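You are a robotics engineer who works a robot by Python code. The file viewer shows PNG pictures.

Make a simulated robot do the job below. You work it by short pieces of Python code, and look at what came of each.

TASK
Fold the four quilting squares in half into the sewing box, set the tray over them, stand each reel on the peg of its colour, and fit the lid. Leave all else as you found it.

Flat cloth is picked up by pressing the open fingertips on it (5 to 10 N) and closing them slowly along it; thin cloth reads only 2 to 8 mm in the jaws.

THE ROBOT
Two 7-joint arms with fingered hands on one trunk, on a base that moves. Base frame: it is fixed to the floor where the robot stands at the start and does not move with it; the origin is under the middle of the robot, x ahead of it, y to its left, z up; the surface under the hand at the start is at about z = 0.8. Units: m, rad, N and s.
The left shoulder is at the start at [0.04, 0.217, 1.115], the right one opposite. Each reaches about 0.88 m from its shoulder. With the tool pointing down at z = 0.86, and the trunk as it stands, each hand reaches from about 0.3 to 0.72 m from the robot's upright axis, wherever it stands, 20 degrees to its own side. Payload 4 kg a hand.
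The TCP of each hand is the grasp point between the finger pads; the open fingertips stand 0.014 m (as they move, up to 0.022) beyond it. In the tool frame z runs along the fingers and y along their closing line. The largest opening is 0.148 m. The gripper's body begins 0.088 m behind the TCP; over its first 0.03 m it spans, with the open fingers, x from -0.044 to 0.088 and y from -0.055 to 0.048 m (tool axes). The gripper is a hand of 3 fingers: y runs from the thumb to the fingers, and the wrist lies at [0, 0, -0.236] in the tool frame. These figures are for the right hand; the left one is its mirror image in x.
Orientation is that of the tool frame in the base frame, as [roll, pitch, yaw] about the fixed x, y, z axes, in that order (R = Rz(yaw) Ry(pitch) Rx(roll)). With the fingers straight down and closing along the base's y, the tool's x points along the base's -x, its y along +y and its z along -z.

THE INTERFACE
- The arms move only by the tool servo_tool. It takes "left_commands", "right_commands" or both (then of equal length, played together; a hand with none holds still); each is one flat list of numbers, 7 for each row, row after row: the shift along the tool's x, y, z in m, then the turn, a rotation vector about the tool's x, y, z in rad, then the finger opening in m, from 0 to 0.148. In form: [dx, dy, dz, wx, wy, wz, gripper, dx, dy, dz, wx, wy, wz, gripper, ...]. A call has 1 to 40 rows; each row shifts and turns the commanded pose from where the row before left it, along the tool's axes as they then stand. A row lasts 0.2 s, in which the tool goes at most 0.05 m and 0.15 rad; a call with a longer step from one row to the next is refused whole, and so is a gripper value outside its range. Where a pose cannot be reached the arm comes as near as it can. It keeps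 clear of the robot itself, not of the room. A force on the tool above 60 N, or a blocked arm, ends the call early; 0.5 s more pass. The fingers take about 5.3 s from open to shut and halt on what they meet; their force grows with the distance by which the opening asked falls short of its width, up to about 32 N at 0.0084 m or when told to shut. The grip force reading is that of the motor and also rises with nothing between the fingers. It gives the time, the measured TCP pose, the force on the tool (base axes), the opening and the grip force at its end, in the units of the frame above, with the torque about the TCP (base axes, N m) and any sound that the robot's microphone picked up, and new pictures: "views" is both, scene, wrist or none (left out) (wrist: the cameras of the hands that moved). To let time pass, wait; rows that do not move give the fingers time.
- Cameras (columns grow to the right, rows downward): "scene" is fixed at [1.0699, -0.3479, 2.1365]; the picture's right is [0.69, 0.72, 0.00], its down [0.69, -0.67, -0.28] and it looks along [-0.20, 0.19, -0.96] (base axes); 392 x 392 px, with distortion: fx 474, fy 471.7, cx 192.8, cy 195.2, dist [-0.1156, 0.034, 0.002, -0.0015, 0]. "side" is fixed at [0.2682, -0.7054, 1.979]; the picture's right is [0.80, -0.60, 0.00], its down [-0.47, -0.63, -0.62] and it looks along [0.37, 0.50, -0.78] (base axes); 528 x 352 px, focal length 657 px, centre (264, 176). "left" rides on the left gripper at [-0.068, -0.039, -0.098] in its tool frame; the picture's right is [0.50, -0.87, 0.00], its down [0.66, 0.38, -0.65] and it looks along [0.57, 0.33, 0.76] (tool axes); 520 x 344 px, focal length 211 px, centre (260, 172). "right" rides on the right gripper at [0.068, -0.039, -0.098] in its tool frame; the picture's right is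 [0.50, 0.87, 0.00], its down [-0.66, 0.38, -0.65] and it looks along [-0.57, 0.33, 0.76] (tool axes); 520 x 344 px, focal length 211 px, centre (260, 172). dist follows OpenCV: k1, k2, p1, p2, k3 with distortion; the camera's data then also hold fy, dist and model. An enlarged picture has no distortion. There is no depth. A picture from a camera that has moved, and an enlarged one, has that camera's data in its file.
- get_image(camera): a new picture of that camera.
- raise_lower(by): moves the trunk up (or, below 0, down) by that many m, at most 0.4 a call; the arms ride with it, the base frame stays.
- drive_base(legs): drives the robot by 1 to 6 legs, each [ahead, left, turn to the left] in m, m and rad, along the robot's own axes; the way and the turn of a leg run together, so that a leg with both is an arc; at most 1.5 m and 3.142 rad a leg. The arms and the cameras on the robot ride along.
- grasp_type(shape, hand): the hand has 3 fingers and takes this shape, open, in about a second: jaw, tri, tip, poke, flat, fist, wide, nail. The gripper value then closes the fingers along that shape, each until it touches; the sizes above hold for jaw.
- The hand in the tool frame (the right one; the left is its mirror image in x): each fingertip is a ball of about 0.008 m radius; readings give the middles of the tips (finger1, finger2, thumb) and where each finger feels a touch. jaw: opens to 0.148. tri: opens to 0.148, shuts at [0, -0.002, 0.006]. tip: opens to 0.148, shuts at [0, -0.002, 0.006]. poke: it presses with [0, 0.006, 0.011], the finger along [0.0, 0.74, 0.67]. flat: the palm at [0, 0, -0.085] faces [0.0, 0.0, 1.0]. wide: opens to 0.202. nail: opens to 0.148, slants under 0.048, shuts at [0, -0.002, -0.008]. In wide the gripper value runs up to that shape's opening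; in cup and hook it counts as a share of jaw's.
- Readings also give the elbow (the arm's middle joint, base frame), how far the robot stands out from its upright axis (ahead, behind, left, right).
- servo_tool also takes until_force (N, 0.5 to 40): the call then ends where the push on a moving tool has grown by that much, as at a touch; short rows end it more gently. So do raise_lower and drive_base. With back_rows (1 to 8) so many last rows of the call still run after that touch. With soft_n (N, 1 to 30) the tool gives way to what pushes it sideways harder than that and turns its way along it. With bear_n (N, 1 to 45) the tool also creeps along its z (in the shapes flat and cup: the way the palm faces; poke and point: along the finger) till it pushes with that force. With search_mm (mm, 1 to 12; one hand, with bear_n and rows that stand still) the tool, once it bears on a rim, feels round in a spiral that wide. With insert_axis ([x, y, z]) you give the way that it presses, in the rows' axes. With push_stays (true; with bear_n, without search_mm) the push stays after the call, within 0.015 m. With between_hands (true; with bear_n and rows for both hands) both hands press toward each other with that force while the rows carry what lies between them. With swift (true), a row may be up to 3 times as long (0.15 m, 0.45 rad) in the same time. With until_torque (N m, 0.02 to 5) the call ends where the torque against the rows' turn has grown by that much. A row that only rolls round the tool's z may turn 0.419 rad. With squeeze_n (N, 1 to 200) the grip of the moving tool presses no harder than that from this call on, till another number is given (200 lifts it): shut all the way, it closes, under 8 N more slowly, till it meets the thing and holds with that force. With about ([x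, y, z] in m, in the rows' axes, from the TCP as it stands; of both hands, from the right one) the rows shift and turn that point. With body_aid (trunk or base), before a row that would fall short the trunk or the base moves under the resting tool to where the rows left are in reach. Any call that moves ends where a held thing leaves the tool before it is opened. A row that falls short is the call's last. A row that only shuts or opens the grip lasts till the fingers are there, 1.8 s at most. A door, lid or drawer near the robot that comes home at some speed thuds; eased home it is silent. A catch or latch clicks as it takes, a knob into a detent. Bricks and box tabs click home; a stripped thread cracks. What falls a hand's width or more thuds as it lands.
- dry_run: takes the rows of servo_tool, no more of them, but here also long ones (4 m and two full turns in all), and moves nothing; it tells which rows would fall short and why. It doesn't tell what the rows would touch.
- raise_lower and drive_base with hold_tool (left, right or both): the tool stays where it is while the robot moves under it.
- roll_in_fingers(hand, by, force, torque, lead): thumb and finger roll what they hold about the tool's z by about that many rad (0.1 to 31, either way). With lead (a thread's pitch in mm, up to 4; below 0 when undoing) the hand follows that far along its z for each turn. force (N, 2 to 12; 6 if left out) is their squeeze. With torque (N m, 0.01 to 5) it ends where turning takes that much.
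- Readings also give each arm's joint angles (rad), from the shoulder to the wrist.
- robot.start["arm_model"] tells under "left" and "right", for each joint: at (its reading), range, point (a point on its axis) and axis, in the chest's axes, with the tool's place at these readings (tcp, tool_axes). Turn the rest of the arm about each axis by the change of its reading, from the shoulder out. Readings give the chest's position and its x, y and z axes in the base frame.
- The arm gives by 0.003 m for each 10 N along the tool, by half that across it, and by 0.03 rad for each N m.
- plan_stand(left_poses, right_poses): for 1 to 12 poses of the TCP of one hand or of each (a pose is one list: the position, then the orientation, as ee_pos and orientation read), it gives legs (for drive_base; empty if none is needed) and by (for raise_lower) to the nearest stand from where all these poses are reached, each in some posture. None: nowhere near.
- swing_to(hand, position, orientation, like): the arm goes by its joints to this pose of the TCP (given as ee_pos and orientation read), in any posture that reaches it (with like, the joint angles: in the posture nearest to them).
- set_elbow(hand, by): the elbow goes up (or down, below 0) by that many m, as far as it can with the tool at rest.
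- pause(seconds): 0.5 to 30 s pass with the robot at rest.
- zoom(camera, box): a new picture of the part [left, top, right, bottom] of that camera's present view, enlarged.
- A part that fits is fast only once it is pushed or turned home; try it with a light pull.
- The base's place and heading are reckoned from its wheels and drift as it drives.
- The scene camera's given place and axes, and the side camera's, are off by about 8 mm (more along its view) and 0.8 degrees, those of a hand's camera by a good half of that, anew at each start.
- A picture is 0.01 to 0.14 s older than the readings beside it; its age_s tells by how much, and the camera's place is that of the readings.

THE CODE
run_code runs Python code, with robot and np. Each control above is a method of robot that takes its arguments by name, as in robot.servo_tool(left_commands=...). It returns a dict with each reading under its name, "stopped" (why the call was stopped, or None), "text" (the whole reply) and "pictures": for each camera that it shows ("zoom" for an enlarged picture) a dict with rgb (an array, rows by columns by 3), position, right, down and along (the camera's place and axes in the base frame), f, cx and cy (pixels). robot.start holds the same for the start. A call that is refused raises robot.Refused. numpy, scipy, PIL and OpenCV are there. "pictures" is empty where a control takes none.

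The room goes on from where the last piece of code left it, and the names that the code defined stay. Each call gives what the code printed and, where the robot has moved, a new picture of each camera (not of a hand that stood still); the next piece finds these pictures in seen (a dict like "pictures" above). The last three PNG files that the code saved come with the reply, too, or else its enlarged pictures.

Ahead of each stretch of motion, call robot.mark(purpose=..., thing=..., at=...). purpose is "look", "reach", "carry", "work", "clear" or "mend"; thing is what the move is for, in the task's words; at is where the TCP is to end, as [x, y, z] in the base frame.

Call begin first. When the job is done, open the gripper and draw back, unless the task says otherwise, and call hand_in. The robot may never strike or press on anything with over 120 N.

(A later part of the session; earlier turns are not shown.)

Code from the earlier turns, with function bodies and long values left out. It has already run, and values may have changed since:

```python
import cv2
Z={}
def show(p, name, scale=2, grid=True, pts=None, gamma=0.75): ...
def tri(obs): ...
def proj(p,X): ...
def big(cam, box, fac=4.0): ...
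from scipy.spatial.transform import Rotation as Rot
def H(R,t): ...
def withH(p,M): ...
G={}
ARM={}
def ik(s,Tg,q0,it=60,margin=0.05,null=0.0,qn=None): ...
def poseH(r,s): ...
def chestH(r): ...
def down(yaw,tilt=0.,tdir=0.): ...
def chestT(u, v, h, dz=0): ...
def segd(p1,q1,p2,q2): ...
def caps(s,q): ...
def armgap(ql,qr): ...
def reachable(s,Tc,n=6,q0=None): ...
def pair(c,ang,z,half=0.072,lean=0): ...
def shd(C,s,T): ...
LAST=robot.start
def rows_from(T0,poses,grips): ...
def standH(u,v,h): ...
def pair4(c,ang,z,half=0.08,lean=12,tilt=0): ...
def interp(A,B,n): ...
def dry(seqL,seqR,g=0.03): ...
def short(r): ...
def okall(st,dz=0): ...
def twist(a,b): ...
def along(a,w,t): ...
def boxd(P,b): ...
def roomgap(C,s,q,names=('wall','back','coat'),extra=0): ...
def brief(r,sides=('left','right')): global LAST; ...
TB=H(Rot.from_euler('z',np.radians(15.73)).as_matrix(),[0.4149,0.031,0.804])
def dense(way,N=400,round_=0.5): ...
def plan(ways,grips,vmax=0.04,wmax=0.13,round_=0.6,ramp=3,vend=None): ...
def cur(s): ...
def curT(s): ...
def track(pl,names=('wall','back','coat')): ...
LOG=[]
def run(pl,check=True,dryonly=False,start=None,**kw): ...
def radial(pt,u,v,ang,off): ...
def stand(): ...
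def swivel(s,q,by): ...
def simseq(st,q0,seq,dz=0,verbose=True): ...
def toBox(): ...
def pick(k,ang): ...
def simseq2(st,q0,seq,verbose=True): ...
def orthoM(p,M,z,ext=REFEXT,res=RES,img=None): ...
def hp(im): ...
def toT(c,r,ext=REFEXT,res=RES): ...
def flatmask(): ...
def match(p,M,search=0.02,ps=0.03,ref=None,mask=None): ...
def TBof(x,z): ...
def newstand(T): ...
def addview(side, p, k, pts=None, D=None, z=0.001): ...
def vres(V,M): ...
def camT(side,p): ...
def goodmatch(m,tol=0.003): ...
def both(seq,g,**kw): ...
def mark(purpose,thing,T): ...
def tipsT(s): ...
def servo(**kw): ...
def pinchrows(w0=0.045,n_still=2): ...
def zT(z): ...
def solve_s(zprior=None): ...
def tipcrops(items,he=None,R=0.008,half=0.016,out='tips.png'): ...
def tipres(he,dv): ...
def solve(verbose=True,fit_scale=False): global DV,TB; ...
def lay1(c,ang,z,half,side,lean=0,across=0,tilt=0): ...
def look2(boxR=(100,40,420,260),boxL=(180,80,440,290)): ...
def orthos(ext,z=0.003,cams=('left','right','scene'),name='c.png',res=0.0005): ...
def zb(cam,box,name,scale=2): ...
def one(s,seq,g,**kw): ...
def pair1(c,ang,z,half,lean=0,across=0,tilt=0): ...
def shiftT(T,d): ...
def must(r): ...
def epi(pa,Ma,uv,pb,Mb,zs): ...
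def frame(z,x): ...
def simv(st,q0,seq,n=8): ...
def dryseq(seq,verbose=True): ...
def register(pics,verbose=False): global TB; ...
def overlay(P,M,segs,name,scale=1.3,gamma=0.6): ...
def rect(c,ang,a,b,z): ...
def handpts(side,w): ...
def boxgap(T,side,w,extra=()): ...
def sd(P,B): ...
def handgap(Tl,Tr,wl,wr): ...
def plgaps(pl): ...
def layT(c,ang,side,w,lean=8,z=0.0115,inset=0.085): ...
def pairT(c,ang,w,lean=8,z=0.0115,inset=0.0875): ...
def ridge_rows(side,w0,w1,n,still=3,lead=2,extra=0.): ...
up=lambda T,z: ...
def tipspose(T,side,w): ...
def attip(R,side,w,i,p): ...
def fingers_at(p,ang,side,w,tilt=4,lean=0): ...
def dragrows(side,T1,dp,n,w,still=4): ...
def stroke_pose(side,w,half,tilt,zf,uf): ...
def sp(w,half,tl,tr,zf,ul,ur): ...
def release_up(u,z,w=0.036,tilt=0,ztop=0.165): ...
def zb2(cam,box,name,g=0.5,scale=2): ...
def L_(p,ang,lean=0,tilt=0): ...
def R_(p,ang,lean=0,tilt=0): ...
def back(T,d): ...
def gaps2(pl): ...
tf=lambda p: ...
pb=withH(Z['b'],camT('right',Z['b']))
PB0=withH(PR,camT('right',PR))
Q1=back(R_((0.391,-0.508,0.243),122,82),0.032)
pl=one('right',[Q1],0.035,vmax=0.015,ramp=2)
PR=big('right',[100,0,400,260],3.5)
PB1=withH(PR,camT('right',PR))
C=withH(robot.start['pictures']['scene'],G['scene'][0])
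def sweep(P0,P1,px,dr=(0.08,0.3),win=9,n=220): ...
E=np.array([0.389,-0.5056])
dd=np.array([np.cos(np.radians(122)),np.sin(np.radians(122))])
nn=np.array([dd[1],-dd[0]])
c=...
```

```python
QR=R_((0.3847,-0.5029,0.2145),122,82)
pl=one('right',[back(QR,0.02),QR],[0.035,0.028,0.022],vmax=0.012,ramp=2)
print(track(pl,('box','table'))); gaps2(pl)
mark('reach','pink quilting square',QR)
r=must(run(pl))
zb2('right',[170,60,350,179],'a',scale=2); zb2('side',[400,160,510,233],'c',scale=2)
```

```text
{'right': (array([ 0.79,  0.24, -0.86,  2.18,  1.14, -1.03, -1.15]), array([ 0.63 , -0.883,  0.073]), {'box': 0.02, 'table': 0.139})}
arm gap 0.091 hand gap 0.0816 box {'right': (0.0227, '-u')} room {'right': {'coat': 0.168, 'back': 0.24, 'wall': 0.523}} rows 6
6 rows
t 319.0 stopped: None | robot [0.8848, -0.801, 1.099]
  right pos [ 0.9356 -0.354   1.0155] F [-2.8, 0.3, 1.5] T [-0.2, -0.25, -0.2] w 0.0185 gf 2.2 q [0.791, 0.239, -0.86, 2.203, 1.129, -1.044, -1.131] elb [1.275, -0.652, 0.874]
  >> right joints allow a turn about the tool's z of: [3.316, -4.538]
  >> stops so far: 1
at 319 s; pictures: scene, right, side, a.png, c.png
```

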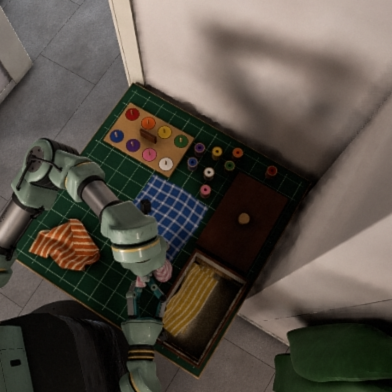

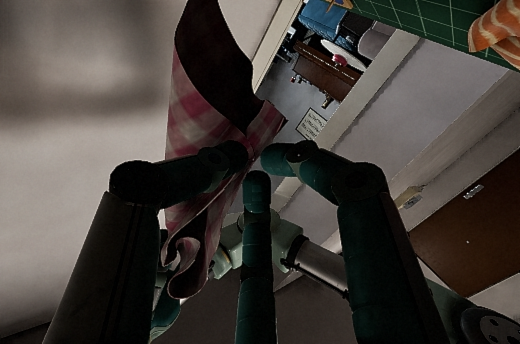

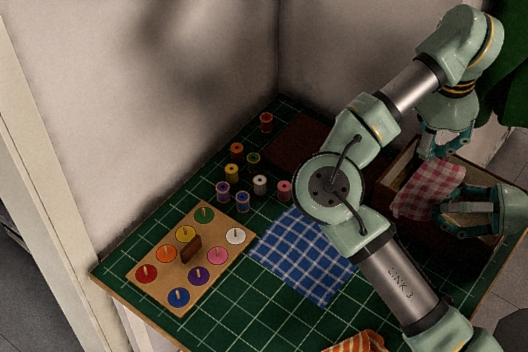

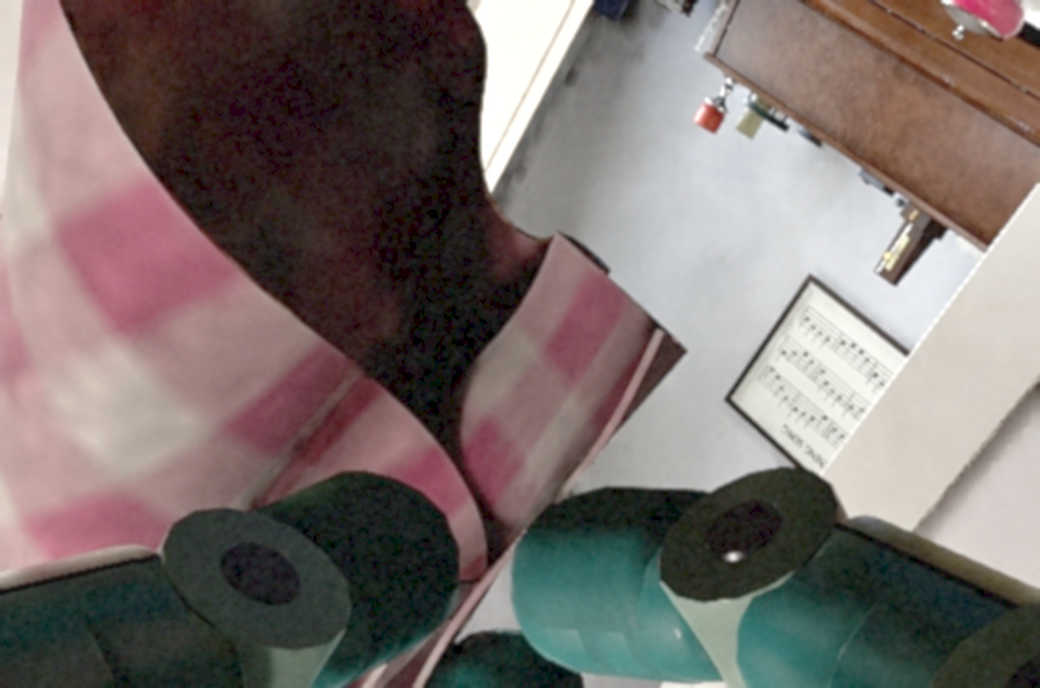

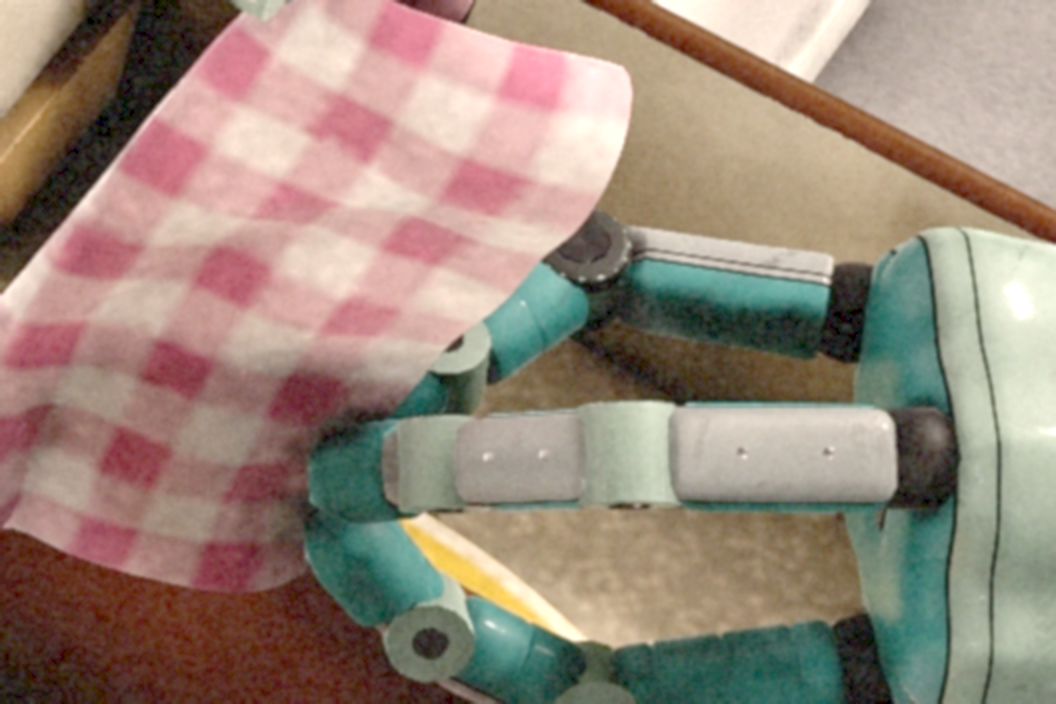

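```python
pa=withH(Z['a'],camT('right',Z['a']))
print('C proj',proj(pa,[0.382,-0.492,0.219])*2,'edge',[np.round(proj(pa,e)*2) for e in ([0.3862,-0.505,0.2014],[0.3892,-0.5056,0.2165],[0.389,-0.5075,0.235])],'A',proj(pa,[0.3884,-0.5075,0.184])*2)
print(tri([(pa,242,290),(PB1,606,368)]))
print(np.round(tipsT('right'),4))
r=servo(right_commands=[0,0,0,0,0,0,0.0],squeeze_n=15)
zb2('right',[190,90,330,183],'a',scale=2); zb2('side',[400,160,510,233],'c',scale=2)
```

```text
C proj [460.7882 612.0751] edge [array([585., 560.]), array([487., 681.]), array([411., 823.])] A [691.1092 418.6039]
(array([ 0.3698, -0.4813,  0.2221]), [0.0006, 0.0006])
[[ 0.3792 -0.5034  0.2059]
 [ 0.3783 -0.5011  0.2237]
 [ 0.3943 -0.4916  0.2142]]
t 320.3 stopped: None | robot [0.8848, -0.801, 1.099]
  right pos [ 0.9357 -0.3542  1.0156] F [-2.7, 1.2, 1.1] T [-0.16, -0.16, -0.13] w 0.0128 gf 15.4 q [0.791, 0.241, -0.86, 2.203, 1.129, -1.044, -1.131] elb [1.275, -0.652, 0.874]
  >> right joints allow a turn about the tool's z of: [3.316, -4.538]
  >> stops so far: 1
at 321 s; pictures: scene, right, side, a.png, c.png
```

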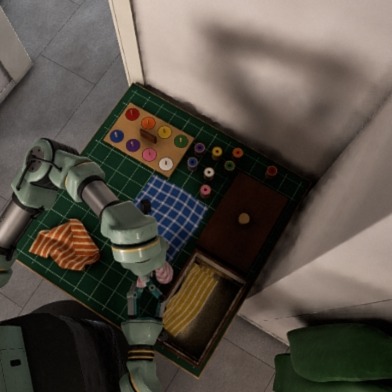

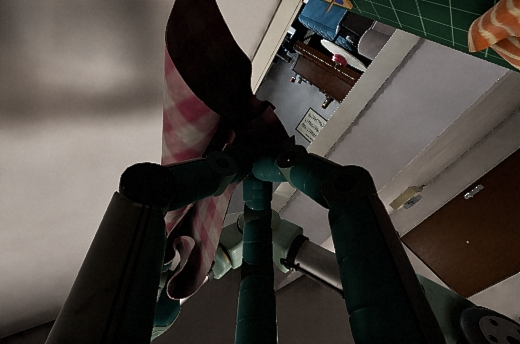

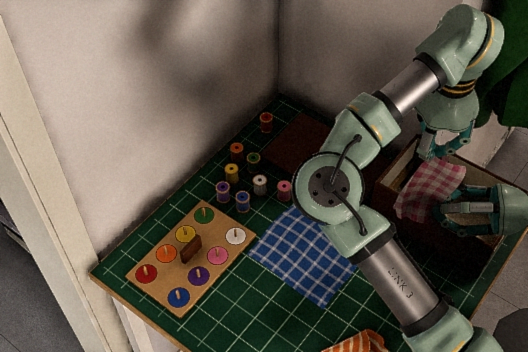

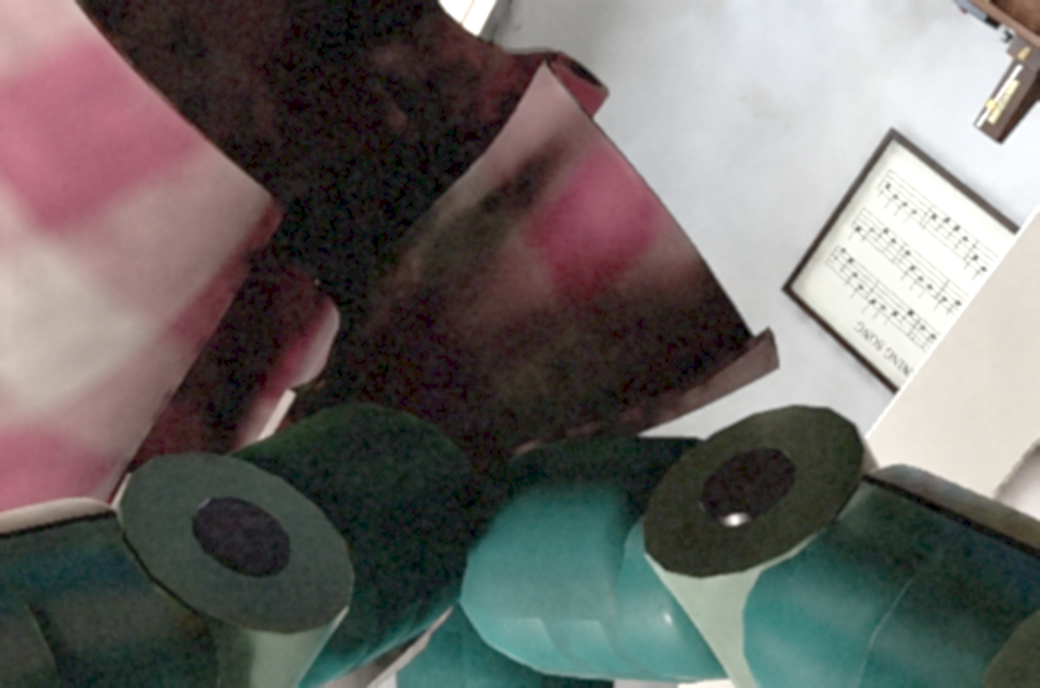

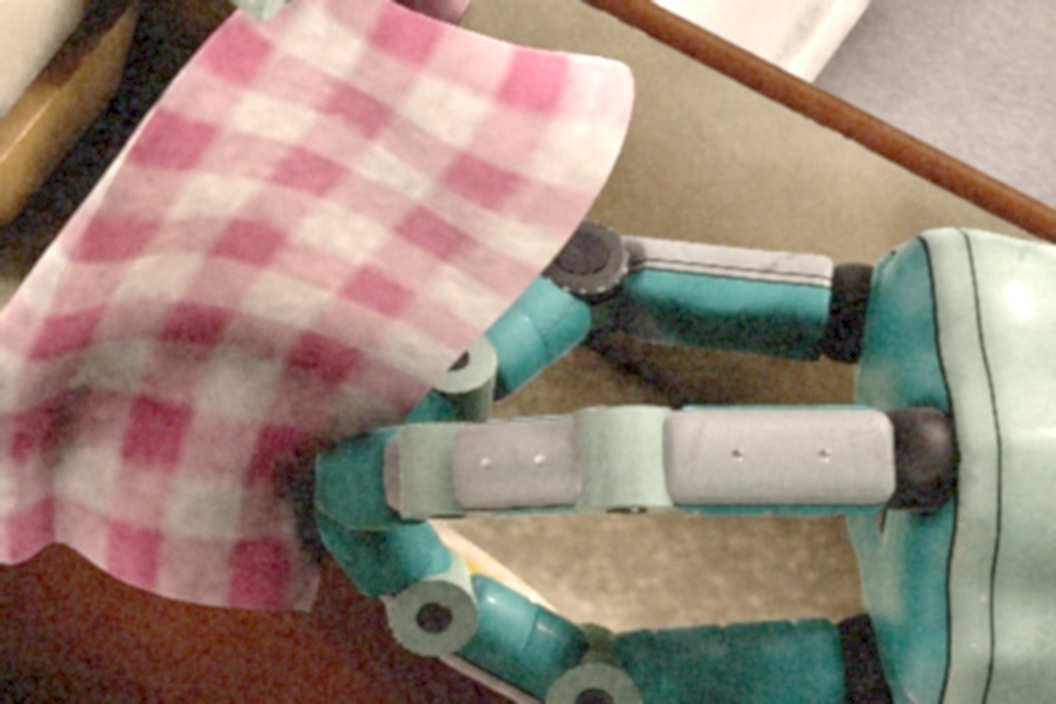

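```python
print(LAST['text'])
seenw=[]
for r_ in LOG:
    seenw.append((r_['time'],r_['left_grip_width'],r_['left_gripper_force'],r_['right_grip_width'],r_['right_gripper_force']))
print([x for x in seenw if (x[2]>6 or x[4]>6)][-45:])
```

```text
time: 320.3
left_ee_pos: [0.9243, -0.3138, 1.1503]
left_orientation: [-3.136, -0.007, -0.267]
left_wrist_force: [0.7, 0.3, -0.6]
left_mean force: [0.61, 0.17, -0.63]
left_wrist_torque: [-0.07, 0.12, 0.0]
left_grip_width: 0.0086
left_gripper_force: 10.0
left_shape: jaw
left_fingertips: [[-0.0071, 0.0025, 0.0048], [0.0069, 0.0035, 0.003], [0.0001, -0.0068, 0.003]]
left_joint angles: [2.086, 0.614, -1.438, 1.627, -2.115, 2.532, 0.326]
left_elbow: [0.667, -0.338, 1.272]
right_ee_pos: [0.9357, -0.3542, 1.0156]
right_orientation: [-3.128, 1.431, -0.723]
right_wrist_force: [-2.7, 1.2, 1.1]
right_mean force: [-3.12, 0.55, 1.66]
right_wrist_torque: [-0.16, -0.16, -0.13]
right_grip_width: 0.0128
right_gripper_force: 15.4
right_shape: jaw
right_fingertips: [[0.0052, 0.0025, 0.0019], [-0.0057, 0.0044, 0.0017], [-0.0003, -0.0099, 0.0026]]
right_joint angles: [0.791, 0.241, -0.86, 2.203, 1.129, -1.044, -1.131]
right_elbow: [1.275, -0.652, 0.874]
right joints allow a turn about the tool's z of: [3.316, -4.538]
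trunk travel left (down, up): [-0.283, 0.222]
robot x, y, heading: [0.8848, -0.801, 1.099]
stands out: [0.51, 0.28, 0.47, 0.36]
chest position: [0.8847, -0.7951, 1.1125]
chest axes: [[0.4556, 0.8902, -0.0043], [-0.8902, 0.4556, -0.0007], [0.0014, 0.0041, 1.0]]
stops so far: 1
[(47.7, 0.0596, 0.0, 0.0098, 32.2), (50.4, 0.0541, 0.0, 0.0098, 31.6), (51.8, 0.0553, 0.0, 0.0098, 31.8), (56.2, 0.0708, 0.1, 0.0097, 31.6), (61.6, 0.0, 8.5, 0.0097, 32.3), (63.6, 0.0298, 0.1, 0.0097, 32.2), (66.2, 0.0592, 0.0, 0.0097, 31.7), (70.1, 0.0444, 0.1, 0.0097, 31.9), (72.8, 0.0444, 0.0, 0.0097, 32.2), (85.3, 0.0107, 32.2, 0.0, 0.0), (89.3, 0.0107, 32.1, 0.0496, 0.0), (90.9, 0.0106, 32.4, 0.0499, 0.0), (93.8, 0.0106, 31.7, 0.0113, 31.9), (95.1, 0.0098, 31.8, 0.0001, 0.1), (102.5, 0.0098, 32.1, 0.0466, 0.1), (103.9, 0.0098, 32.2, 0.0472, 0.0), (109.2, 0.0098, 31.9, 0.0022, 0.0), (114.0, 0.0098, 31.7, 0.0572, 0.1), (121.0, 0.0, 32.1, 0.0574, 0.1), (123.9, 0.0, 31.8, 0.0, 6.4), (133.3, 0.0, 32.4, 0.0455, 0.1), (135.5, 0.0, 31.1, 0.0455, 0.2), (142.1, 0.0, 31.6, 0.0455, 0.0), (150.5, 0.0, 31.4, 0.0695, 0.0), (160.1, 0.0, 31.8, 0.0494, 0.1), (166.2, 0.0, 32.1, 0.0454, 0.0), (171.9, 0.0, 32.1, 0.0175, 32.3), (187.4, 0.0, 32.0, 0.0136, 31.6), (207.1, 0.0, 32.0, 0.0134, 31.9), (215.9, 0.0, 31.7, 0.0134, 32.0), (271.4, 0.0136, 32.2, 0.0142, 31.4), (273.3, 0.0136, 32.3, 0.0142, 32.0), (277.5, 0.0136, 31.7, 0.0142, 32.2), (284.0, 0.0136, 31.3, 0.0142, 32.0), (286.7, 0.0136, 32.0, 0.0142, 32.2), (302.0, 0.0088, 9.9, 0.0347, 0.1), (304.4, 0.0086, 9.8, 0.0347, 0.1), (308.0, 0.0086, 9.7, 0.0347, 0.0), (311.9, 0.0086, 10.1, 0.0347, 0.0), (315.7, 0.0086, 9.9, 0.0347, 0.0), (317.2, 0.0086, 10.2, 0.0347, 0.1), (319.0, 0.0086, 10.5, 0.0185, 2.2), (320.3, 0.0086, 10.0, 0.0128, 15.4)]
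at 321 s; pictures: none, as the robot has not moved
```

```python
def dvec(a): return np.array([np.cos(np.radians(a)),np.sin(np.radians(a)),0.])
pR0=curT('right')[:3,3]; pL0=curT('left')[:3,3]; print(pL0-pR0,np.linalg.norm(pL0-pR0))
pR1=np.array([0.38,-0.49,0.36])
seq=[]
for t,phi,aR,lR,aL,lL,az in ((0.3,42,128,62,149,5,112),(0.65,70,140,35,150,12,135),(1,100,150,5,150,25,150)):
    p=pR0+(pR1-pR0)*t; q=p+0.125*(np.sin(np.radians(phi))*dvec(az)+np.cos(np.radians(phi))*np.array([0,0,1]))
    seq.append((L_(q,aL,lL),R_(p,aR,lR))); print(np.round(p,3),np.round(q,3))
pl=both(seq,0.0,vmax=0.025,wmax=0.11)
print(max(np.linalg.norm(a[:3,3]-b[:3,3]) for a,b in zip(pl['left'][0],pl['right'][0])))
gaps2(pl); print(track(pl,('box','table'))); run(pl,dryonly=True)
LP=back(L_((0.36,-0.478,0.24),150,75),0.08)
dryseq([('a',seq[0]),('b',seq[1]),('c',seq[2]),('pre',(LP,None))])
```

```text
[0.0002 0.0421 0.1347] 0.14108936884117118
[ 0.383 -0.499  0.259] [ 0.352 -0.421  0.352]
[ 0.382 -0.494  0.309] [ 0.298 -0.411  0.352]
[ 0.38 -0.49  0.36] [ 0.273 -0.428  0.338]
0.13825326036732774
arm gap 0.08 hand gap 0.0541 box {'left': (0.2168, 'back'), 'right': (0.0316, '-u')} room {'left': {'coat': 0.301, 'back': 0.218, 'wall': 0.341}, 'right': {'coat': 0.117, 'back': 0.182, 'wall': 0.456}} rows 15
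{'left': (array([ 1.86,  1.11, -1.12,  1.83, -1.84,  2.28,  0.35]), array([-0.031, -0.397,  0.378]), {'box': 0.219, 'table': 0.268}), 'right': (array([ 2.08, -0.27, -1.34,  0.92,  2.84, -2.34, -1.18]), array([ 0.51 , -0.733,  0.488]), {'box': 0.029, 'table': 0.148})}
DRY 15 rows: every row is in reach
['a', 'b', 'c', 'pre'] every row is in reach
left fingertips at the last pose, as now bent (base frame): [[0.832, -0.321, 1.054], [0.834, -0.323, 1.068], [0.835, -0.313, 1.061]]
right fingertips at the last pose, as now bent (base frame): [[0.933, -0.347, 1.158], [0.923, -0.345, 1.157], [0.931, -0.334, 1.155]]
at 324 s; pictures: scene, right, side
```

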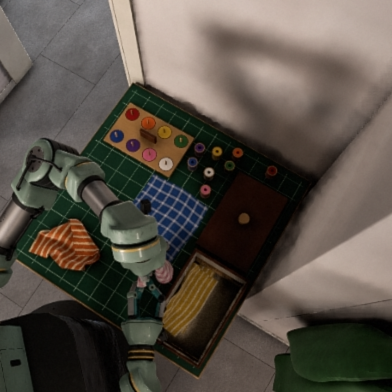

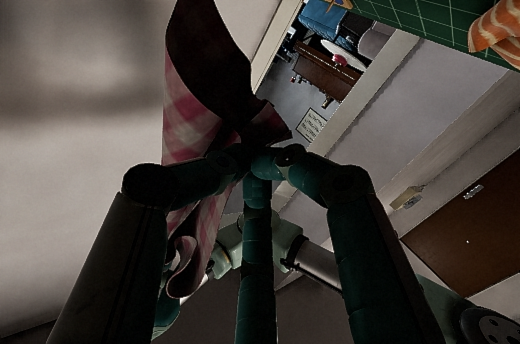

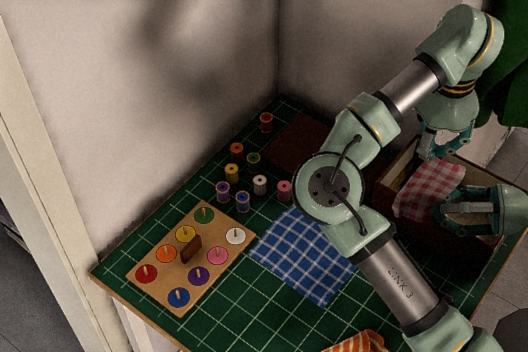

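```python
mark('carry','pink quilting square',seq[-1][1])
r=must(run(pl))
zb2('right',[130,60,390,290],'a',scale=2); zb2('side',[340,90,528,215],'c',scale=2)
```

```text
15 rows
t 325.3 stopped: stopped in row 5 (left hand): the held thing left the tool; the commanded pose is now the measured one | robot [0.8848, -0.801, 1.099]
  left pos [ 0.8767 -0.2871  1.1518] F [1.1, 0.5, 0.1] T [-0.1, 0.18, 0.0] w 0.0017 gf 3.0 q [2.091, 0.766, -1.443, 1.625, -2.084, 2.501, 0.22] elb [0.614, -0.342, 1.258]
  right pos [ 0.9332 -0.3509  1.0632] F [-2.7, 0.0, 0.2] T [-0.06, -0.25, -0.18] w 0.0094 gf 15.1 q [1.304, 0.232, -0.981, 2.03, 1.67, -1.356, -0.942] elb [1.308, -0.576, 1.034]
  >> left joints allow a turn about the tool's z of: [3.316, -2.967]
  >> right joints allow a turn about the tool's z of: [3.84, -2.094]
  >> stops so far: 1
  >> stopped in row 5 (left hand): the held thing left the tool; the commanded pose is now the measured one
Traceback (most recent call last):
  File "code155", line 2, in <module>
    r=must(run(pl))
  File "code67", line 3, in must
    if r['stopped']: raise RuntimeError(r['stopped'])
                     ^^^^^^^^^^^^^^^^^^^^^^^^^^^^^^^^
RuntimeError: stopped in row 5 (left hand): the held thing left the tool; the commanded pose is now the measured one
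at 325 s; pictures: scene, right, left, side
```

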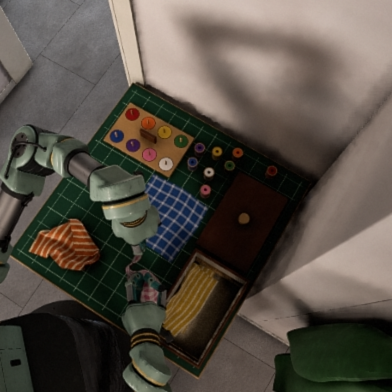

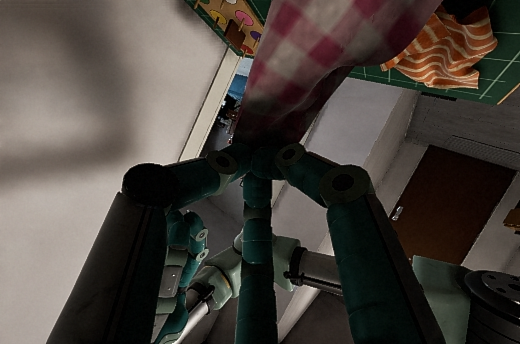

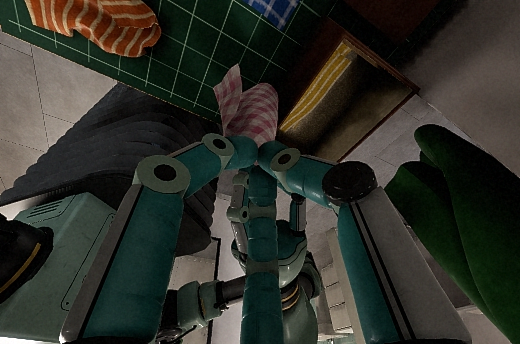

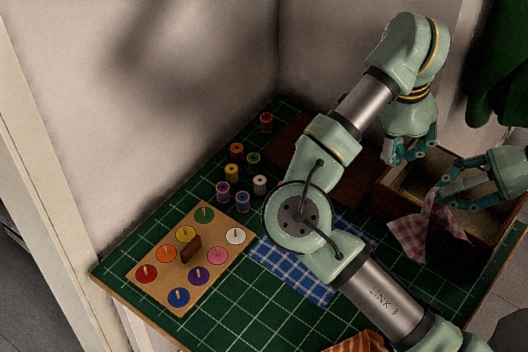

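```python
LP=back(L_((0.365,-0.48,0.24),150,75),0.085)
seq2=[(L_((0.295,-0.415,0.335),150,25),R_((0.381,-0.494,0.315),141,33)),(LP,R_(pR1,150,5))]
pl=plan({s:[cur(s)]+[TB@x[i] for x in seq2] for i,s in enumerate(('left','right'))},{'left':[0.012,0.035,0.04],'right':0.0},vmax=0.025,wmax=0.11)
gaps2(pl); print(track(pl,('box','table')))
mark('reach','pink quilting square',LP)
r=must(run(pl))
zb2('left',[110,0,410,198],'a',scale=2); zb2('side',[330,110,528,300],'c',scale=2)
```

```text
arm gap 0.072 hand gap 0.0529 box {'left': (0.1823, '-u'), 'right': (0.1239, '-v')} room {'left': {'coat': 0.356, 'back': 0.253, 'wall': 0.295}, 'right': {'coat': 0.116, 'back': 0.181, 'wall': 0.456}} rows 15
{'left': (array([ 0.87,  1.49, -0.79,  1.96, -0.71,  1.12,  0.  ]), array([-0.149, -0.455,  0.298]), {'box': 0.185, 'table': 0.2}), 'right': (array([ 2.08, -0.26, -1.34,  0.92,  2.84, -2.34, -1.18]), array([ 0.511, -0.733,  0.489]), {'box': 0.122, 'table': 0.241})}
15 rows
t 329.7 stopped: None | robot [0.8848, -0.801, 1.099]
  left pos [ 0.8319 -0.3181  1.0623] F [-1.6, -0.3, -1.4] T [-0.07, -0.26, 0.16] w 0.0394 gf 0.1 q [0.909, 1.508, -0.827, 1.984, -0.707, 1.101, 0.021] elb [0.407, -0.457, 1.102]
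  right pos [ 0.9283 -0.3437  1.1602] F [0.0, 0.3, -0.4] T [-0.03, 0.0, 0.0] w 0.0091 gf 15.7 q [2.107, -0.239, -1.372, 0.967, 2.852, -2.288, -1.194] elb [1.127, -0.547, 1.296]
  >> left joints allow a turn about the tool's z of: [2.967, -2.967]
  >> right joints allow a turn about the tool's z of: [4.189, -2.094]
  >> stops so far: 1
at 330 s; pictures: scene, right, left, side, a.png, c.png
```

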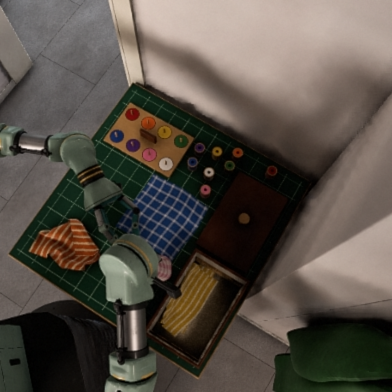

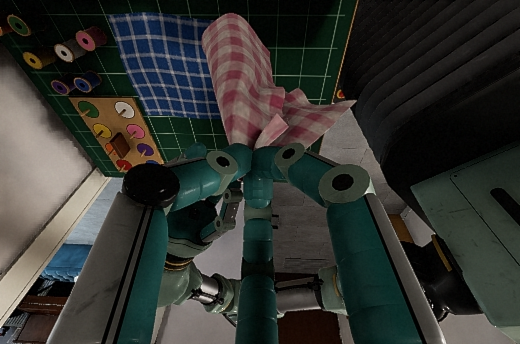

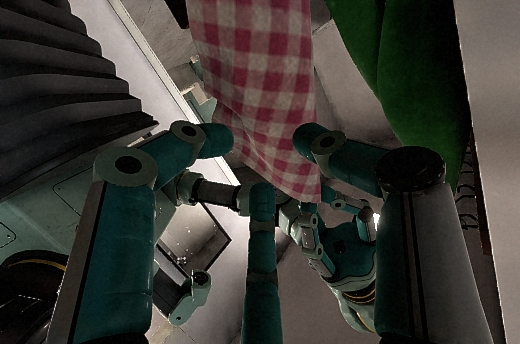

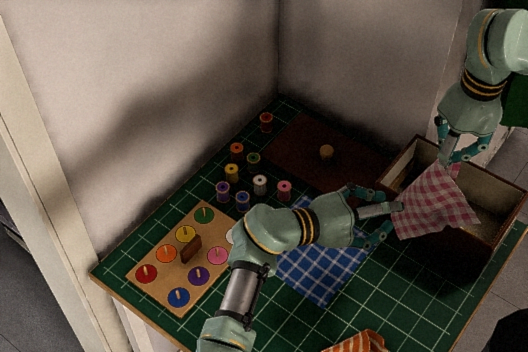

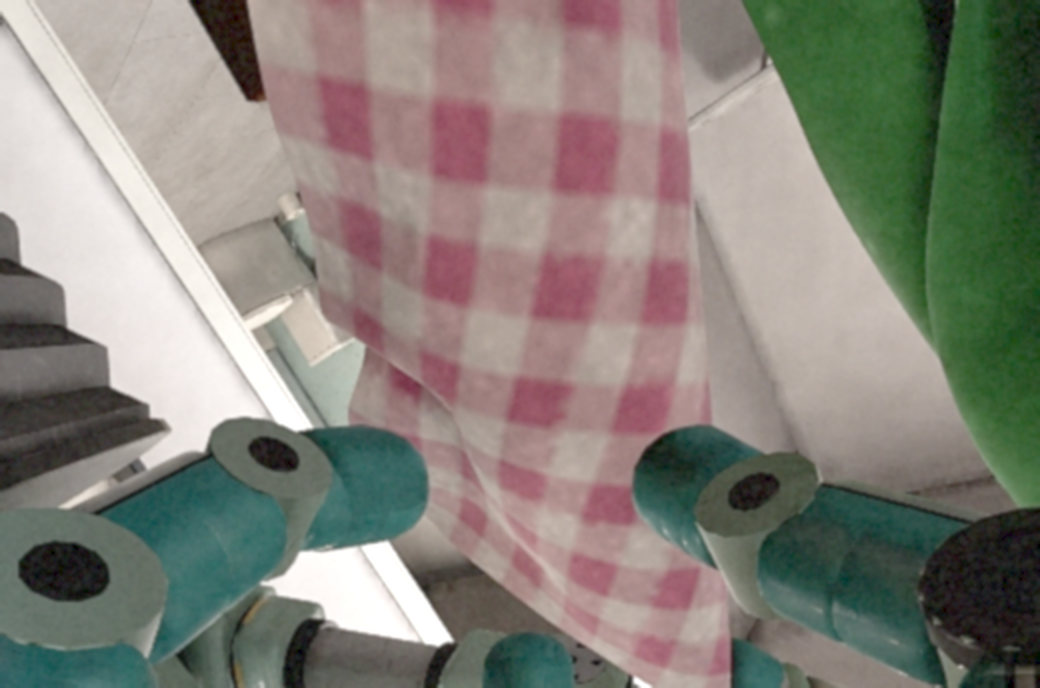

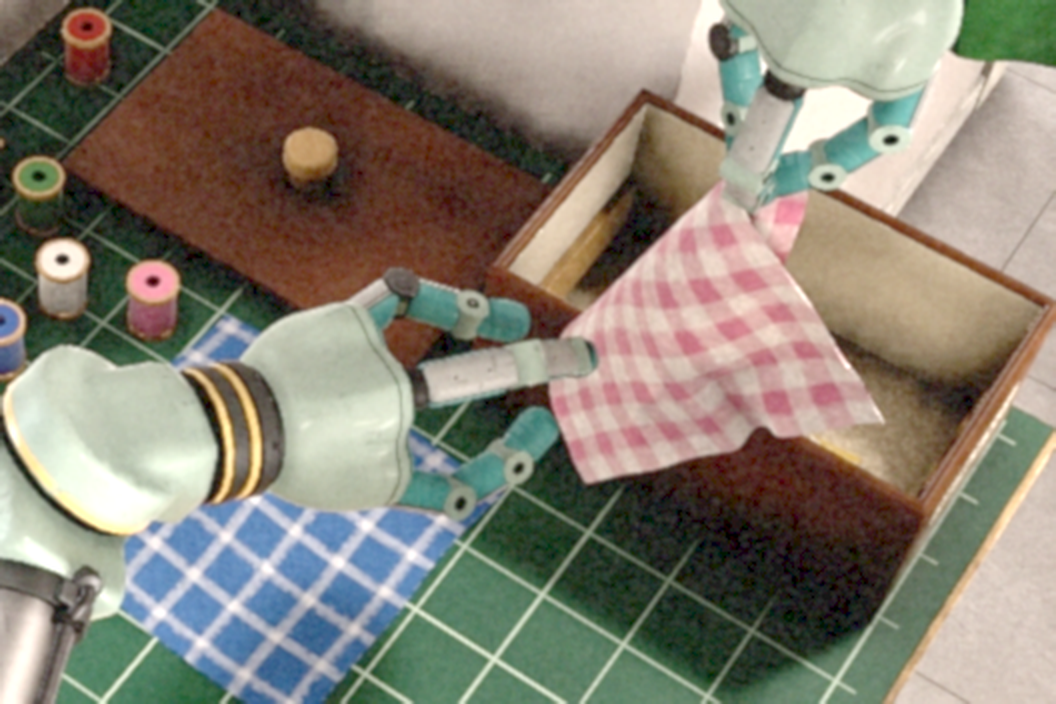

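```python
zb2('right',[180,0,400,180],'b',scale=2); zb2('side',[380,150,510,250],'c',scale=2)
PL=big('left',[100,0,420,260],3); show(PL,'a',1,gamma=0.55); PLa=withH(PL,camT('left',PL))
```

```text
at 334 s; pictures: b.png, c.png, a.png
```

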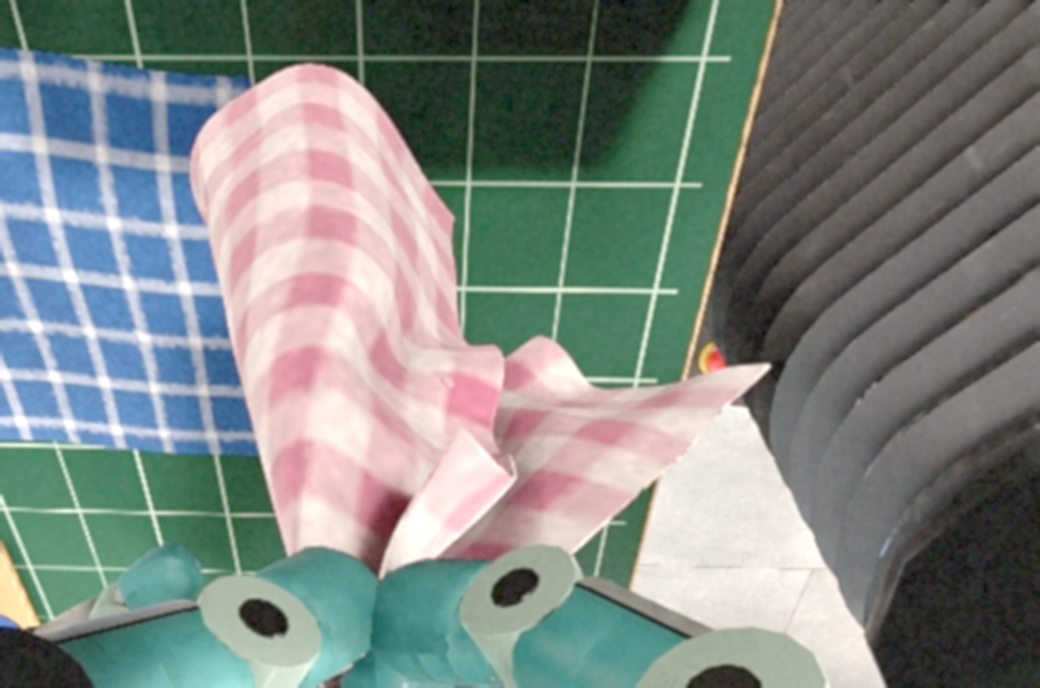

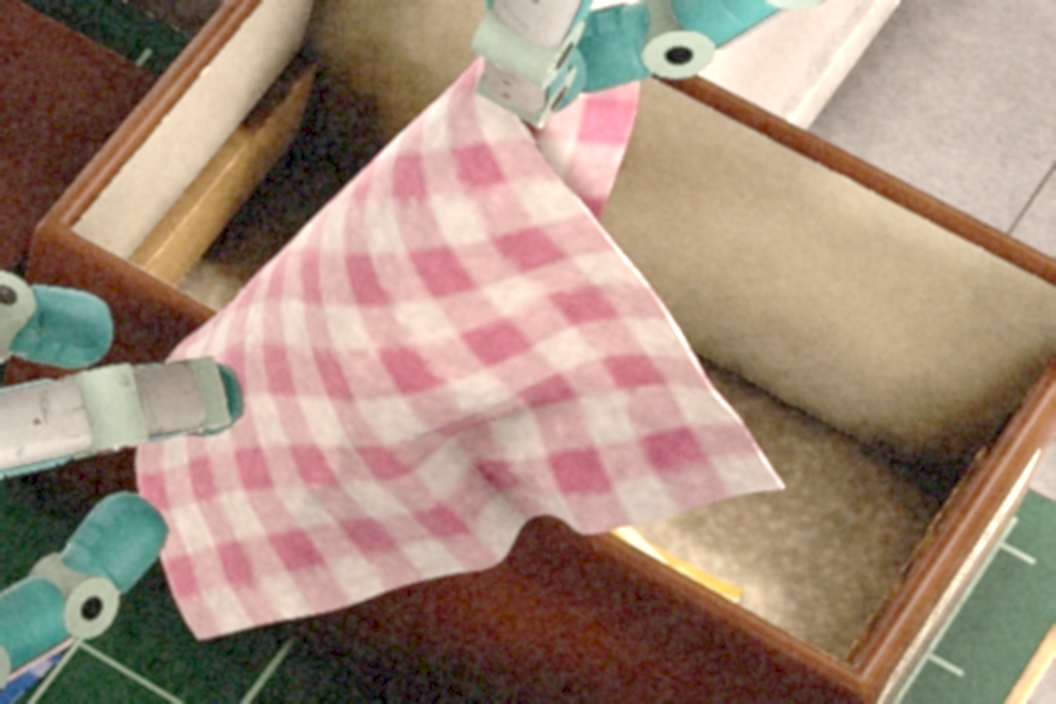

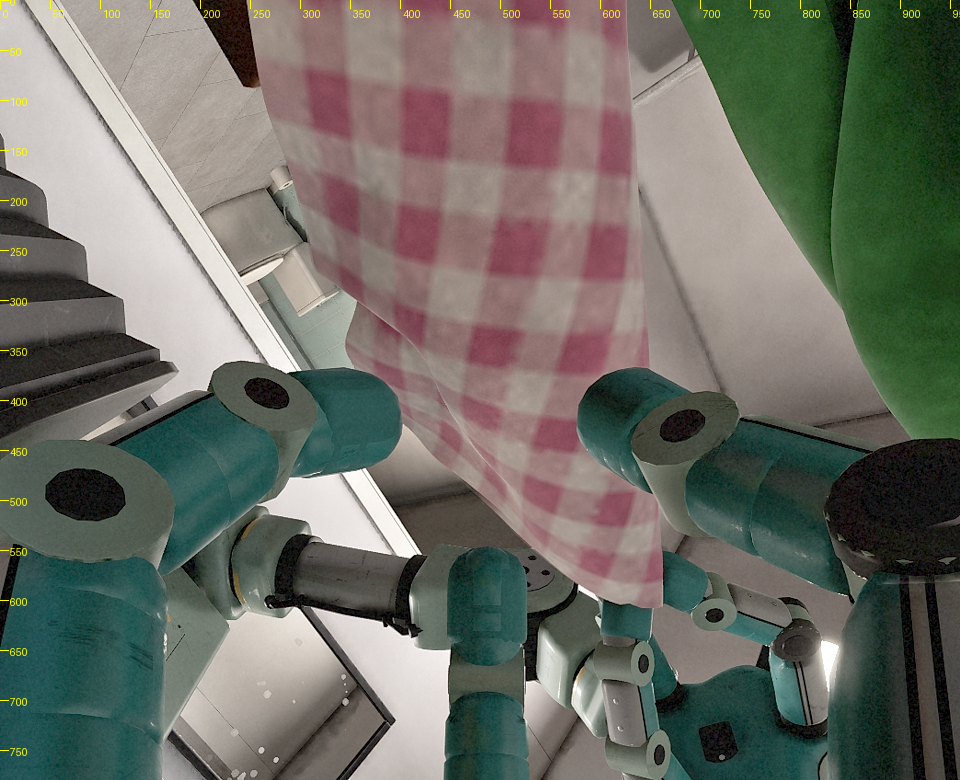

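```python
pb=withH(Z['b'],camT('right',Z['b'])); pc=withH(Z['c'],G['side'][0])
print('B',tri([(pb,385,182),(pc,392,244)]), tri([(pb,385,182),(pc,392,244),(PLa,345,345)]))
print('bump',tri([(pb,270,169),(pc,272,258)]))
def edge3(p0,e0,p1,e1,sc0=2,sc1=2):
    e1=np.array(e1)/sc1; ec=np.concatenate([np.linspace(e1[i],e1[i+1],25) for i in range(len(e1)-1)]); out=[]
    for e in np.array(e0)/sc0:
        R=[tri([(p0,*e),(p1,*x)]) for x in ec]; i=np.argmin([r[1][0] for r in R]); print(e*sc0,np.round(ec[i]*sc1),np.round(R[i][0],4),R[i][1][0]); out.append(R[i][0])
    return np.array(out)
EE=edge3(pb,[(770,365),(728,405),(685,455),(640,492),(605,522),(577,550)],pc,[(784,488),(745,425),(700,365),(660,295),(620,245),(580,195),(540,150)])
print('with left'); EE2=edge3(PLa,[(400,420),(450,465),(500,510),(550,560),(600,597),(660,605)],pc,[(784,488),(745,425),(700,365),(660,295),(620,245),(580,195),(540,150),(482,90),(482,58)],sc0=1)
print('C?',tri([(pb,227,108),(pc,100,320)]), 'pinch',np.round(tipsT('right').mean(0),4))
```

```text
B (array([ 0.38  , -0.5745,  0.2558]), [0.0007, 0.0007]) (array([ 0.3834, -0.5755,  0.238 ]), [0.0114, 0.0087, 0.0115])
bump (array([ 0.3678, -0.5253,  0.2147]), [0.0021, 0.0021])
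[770. 365.] [779. 480.] [ 0.3803 -0.5733  0.2575] 0.0001
[728. 405.] [741. 420.] [ 0.3782 -0.5602  0.2736] 0.0
[685. 455.] [704. 370.] [ 0.3742 -0.5486  0.2886] 0.0
[640. 492.] [672. 315.] [ 0.3732 -0.5371  0.3018] 0.0001
[605. 522.] [647. 278.] [ 0.372 -0.529  0.311] 0.0001
[577. 550.] [625. 251.] [ 0.3703 -0.5227  0.3182] 0.0001
with left
[400. 420.] [755. 441.] [ 0.3828 -0.5642  0.2634] 0.0001
[450. 465.] [695. 356.] [ 0.3781 -0.5449  0.2865] 0.0001
[500. 510.] [645. 276.] [ 0.3744 -0.5281  0.3085] 0.0
[550. 560.] [585. 201.] [ 0.3682 -0.5106  0.3297] 0.0
[600. 597.] [526. 135.] [ 0.3646 -0.4934  0.345 ] 0.0001
[660. 605.] [482.  58.] [ 0.3712 -0.4762  0.3544] 0.0006
C? (array([ 0.3609, -0.4768,  0.1023]), [0.0218, 0.0218]) pinch [ 0.381  -0.4888  0.3559]
at 334 s; pictures: none, as the robot has not moved
```

```python
TR0=curT('right')
R2=R_((0.385,-0.49,0.38),35,0)
Mv=H(Rot.from_euler('z',-115,degrees=True).as_matrix(),[0,0,0]); 
pin=np.array([0.381,-0.4888,0.3559])
Qp=R2[:3,3]+[0,0,-0.004]+Mv[:3,:3]@(np.array([0.375,-0.551,0.285])-pin); print(Qp)
QL=L_(Qp,152,52); QL=back(QL,-0.008)
print('hand gap at grab',handgap(QL,R2,0.03,0))
LP=back(QL,0.06)
seq2=[(up(H(interp(curT('left'),LP,3)[1][:3,:3],LP[:3,3]),-0.005),interp(TR0,R2,2)[0]),(LP,R2)]
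pl=plan({s:[cur(s)]+[TB@x[i] for x in seq2] for i,s in enumerate(('left','right'))},{'left':0.04,'right':0.0},vmax=0.025,wmax=0.12)
gaps2(pl); print(track(pl,('box','table'))); run(pl,dryonly=True)
fin=pair1((0.40,-0.478),115,0.36,0.063,3)
dryseq([('a',seq2[0]),('b',seq2[1]),('grab',(QL,None)),('mid',(interp(QL,fin[0],2)[0],interp(R2,fin[1],2)[0])),('fin',fin)])
q0={s:LAST[s+'_joint angles'] for s in ARM}
_=simv(stand(),q0,[('a',seq2[0]),('b',seq2[1]),('grab',(QL,R2)),('fin',fin)])
```

```text
[ 0.3312 -0.4583  0.3051]
hand gap at grab 0.0305
arm gap 0.068 hand gap 0.0501 box {'left': (0.184, '-u'), 'right': (0.1942, 'back')} room {'left': {'coat': 0.435, 'back': 0.332, 'wall': 0.301}, 'right': {'coat': 0.2, 'back': 0.194, 'wall': 0.452}} rows 19
{'left': (array([ 1.43,  1.28, -0.79,  1.91, -1.39,  1.69,  0.55]), array([-0.086, -0.412,  0.316]), {'box': 0.186, 'table': 0.205}), 'right': (array([ 2.03, -0.33, -1.11,  0.82,  2.84, -2.71,  1.08]), array([ 0.49 , -0.719,  0.476]), {'box': 0.229, 'table': 0.34})}
DRY 19 rows: right hand would fall short: row 12, 15, 17 (row 12: joint 5 at its end (1 is at the shoulder); short by 0.003 m and 0.122 rad; another posture of the arm reaches the last pose; with body_aid the robot looks for a place from which the rows are in reach)
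['a', 'b', 'grab', 'mid', 'fin'] right hand would fall short: row 2, 3, 4, 5 (row 2: joint 5 at its end (1 is at the shoulder); short by 0.008 m and 0.803 rad; another posture of the arm reaches the last pose; with body_aid the robot looks for a place from which the rows are in reach)
left fingertips at the last pose, as now bent (base frame): [[0.876, -0.27, 1.154], [0.907, -0.306, 1.156], [0.924, -0.261, 1.155]]
right fingertips at the last pose, as now bent (base frame): [[0.989, -0.379, 1.159], [0.979, -0.373, 1.158], [0.993, -0.367, 1.156]]
a 0.0 0.007 gap 0.192 arm 0.067 [ 1.29  1.35 -0.74  1.92 -1.22  1.53  0.49] [ 2.05 -0.3  -1.19  0.9   2.81 -2.54 -0.01]
b 0.0 0.031 gap 0.205 arm 0.067 [ 1.43  1.28 -0.78  1.9  -1.4   1.71  0.54] [ 2.03 -0.35 -1.05  0.79  2.81 -2.76  1.11]
grab 0.0 0.031 gap 0.216 arm 0.061 [ 1.35  1.22 -0.8   2.01 -1.43  1.53  0.69] [ 2.03 -0.35 -1.05  0.79  2.81 -2.76  1.11]
fin 0.0 0.026 gap 0.163 arm -0.006 [ 2.16  0.65 -1.6   1.46 -2.04  2.48 -0.45] [ 2.07 -0.06 -1.34  1.24  2.81 -2.3  -0.49]
at 337 s; pictures: scene, side
```

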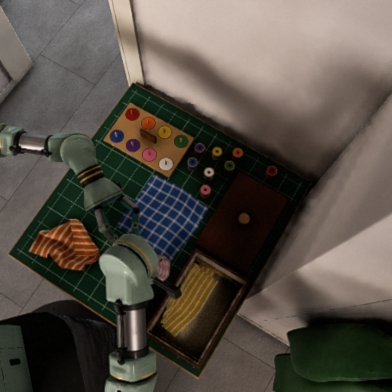

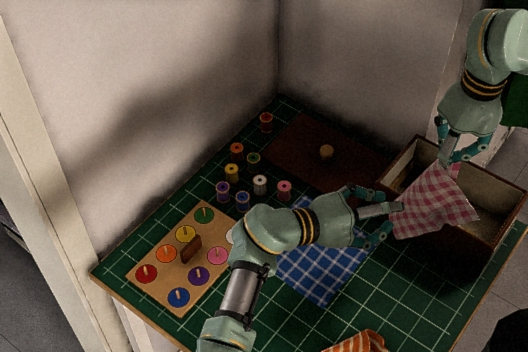

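```python
def variant(p,angR=35,leanR=0,tiltR=0,fin=None,verbose=True):
    R2=R_(p,angR,leanR,tiltR)
    Mv=Rot.from_euler('z',angR-150,degrees=True).as_matrix()
    Qp=R2[:3,3]+[0,0,-0.004]+Mv@(np.array([0.375,-0.551,0.285])-pin)
    QL=back(L_(Qp,angR+117,52),-0.008); LP=back(QL,0.06)
    seq2=[(up(H(interp(curT('left'),LP,3)[1][:3,:3],LP[:3,3]),-0.003),interp(TR0,R2,2)[0]),(LP,R2)]
    S=[('a',seq2[0]),('b',seq2[1]),('grab',(QL,R2))]+(fin or [])
    t=dryseq(S,False); print(p,angR,t['text'].split('\n')[0][:200])
    if verbose: simv(stand(),q0,S)
    return seq2,QL,R2
fin=[('f1',pair1((0.37,-0.48),110,0.32,0.063,3)),('f2',pair1((0.47,-0.478),90,0.32,0.063,3)),('f3',pair1((0.49,-0.478),90,0.2,0.063,3))]
for p in ((0.36,-0.5,0.31),(0.39,-0.5,0.31),(0.36,-0.48,0.33)):
    variant(p,fin=fin)
```

```text
(0.36, -0.5, 0.31) 35 every row is in reach
a 0.0 0.0 gap 0.192 arm 0.091 [ 1.04  1.53 -0.76  2.04 -1.06  1.31  0.31] [ 2.11 -0.26 -1.44  1.03  2.81 -2.2  -0.21]
b 0.0 0.0 gap 0.203 arm 0.072 [ 1.14  1.46 -0.73  2.05 -1.27  1.48  0.45] [ 2.09 -0.28 -1.48  1.06  2.81 -2.19  0.82]
grab 0.0 0.0 gap 0.204 arm 0.057 [ 1.09  1.37 -0.78  2.14 -1.36  1.31  0.61] [ 2.09 -0.28 -1.48  1.06  2.81 -2.19  0.82]
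f1 0.0 0.0 gap 0.15 arm -0.014 [ 2.05  0.75 -1.49  1.63 -2.09  2.48 -0.45] [ 1.9  -0.15 -1.15  1.34  2.81 -2.53 -0.05]
f2 0.0 0.0 gap 0.135 arm -0.014 [ 2.03  0.41 -1.61  1.18 -2.07  2.38 -0.89] [ 1.91 -0.   -1.23  1.33  2.79 -2.49  0.09]
f3 0.0 0.0 gap 0.11 arm -0.006 [ 1.77  0.44 -1.51  1.34 -2.13  2.18 -0.66] [ 1.61  0.06 -1.21  1.54  2.51 -2.44  0.11]
(0.39, -0.5, 0.31) 35 every row is in reach
a 0.0 0.0 gap 0.191 arm 0.08 [ 1.11  1.43 -0.79  2.03 -1.14  1.3   0.42] [ 2.11 -0.23 -1.46  1.03  2.81 -2.2  -0.24]
b 0.0 0.0 gap 0.191 arm 0.072 [ 1.23  1.36 -0.8   2.04 -1.33  1.46  0.53] [ 2.08 -0.23 -1.51  1.07  2.81 -2.18  0.77]
grab 0.0 0.0 gap 0.191 arm 0.057 [ 1.17  1.27 -0.85  2.12 -1.43  1.31  0.69] [ 2.08 -0.23 -1.51  1.07  2.81 -2.18  0.77]
f1 0.0 0.0 gap 0.15 arm -0.014 [ 2.08  0.75 -1.53  1.63 -2.04  2.43 -0.43] [ 1.9  -0.15 -1.15  1.34  2.81 -2.53 -0.05]
f2 0.0 0.0 gap 0.135 arm -0.014 [ 2.05  0.41 -1.64  1.18 -2.02  2.35 -0.88] [ 1.91 -0.   -1.24  1.33  2.79 -2.49  0.09]
f3 0.0 0.0 gap 0.11 arm -0.007 [ 1.79  0.44 -1.55  1.34 -2.08  2.14 -0.64] [ 1.61  0.06 -1.21  1.54  2.51 -2.44  0.11]
(0.36, -0.48, 0.33) 35 every row is in reach
a 0.0 0.0 gap 0.193 arm 0.09 [ 1.11  1.47 -0.75  1.94 -1.12  1.44  0.3 ] [ 2.09 -0.31 -1.36  0.91  2.81 -2.33 -0.16]
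b 0.0 0.005 gap 0.213 arm 0.074 [ 1.22  1.41 -0.74  1.95 -1.32  1.6   0.41] [ 2.07 -0.35 -1.37  0.89  2.81 -2.36  0.86]
grab 0.0 0.005 gap 0.219 arm 0.058 [ 1.16  1.34 -0.78  2.05 -1.37  1.42  0.56] [ 2.07 -0.35 -1.37  0.89  2.81 -2.36  0.86]
f1 0.0 0.0 gap 0.15 arm -0.014 [ 2.05  0.75 -1.49  1.63 -2.09  2.48 -0.45] [ 1.9  -0.15 -1.15  1.34  2.81 -2.53 -0.05]
f2 0.0 0.0 gap 0.135 arm -0.014 [ 2.03  0.41 -1.61  1.18 -2.07  2.38 -0.89] [ 1.91 -0.   -1.24  1.33  2.79 -2.49  0.09]
f3 0.0 0.0 gap 0.11 arm -0.006 [ 1.77  0.44 -1.51  1.34 -2.13  2.18 -0.66] [ 1.61  0.06 -1.21  1.54  2.51 -2.44  0.11]
at 341 s; pictures: scene, side
```

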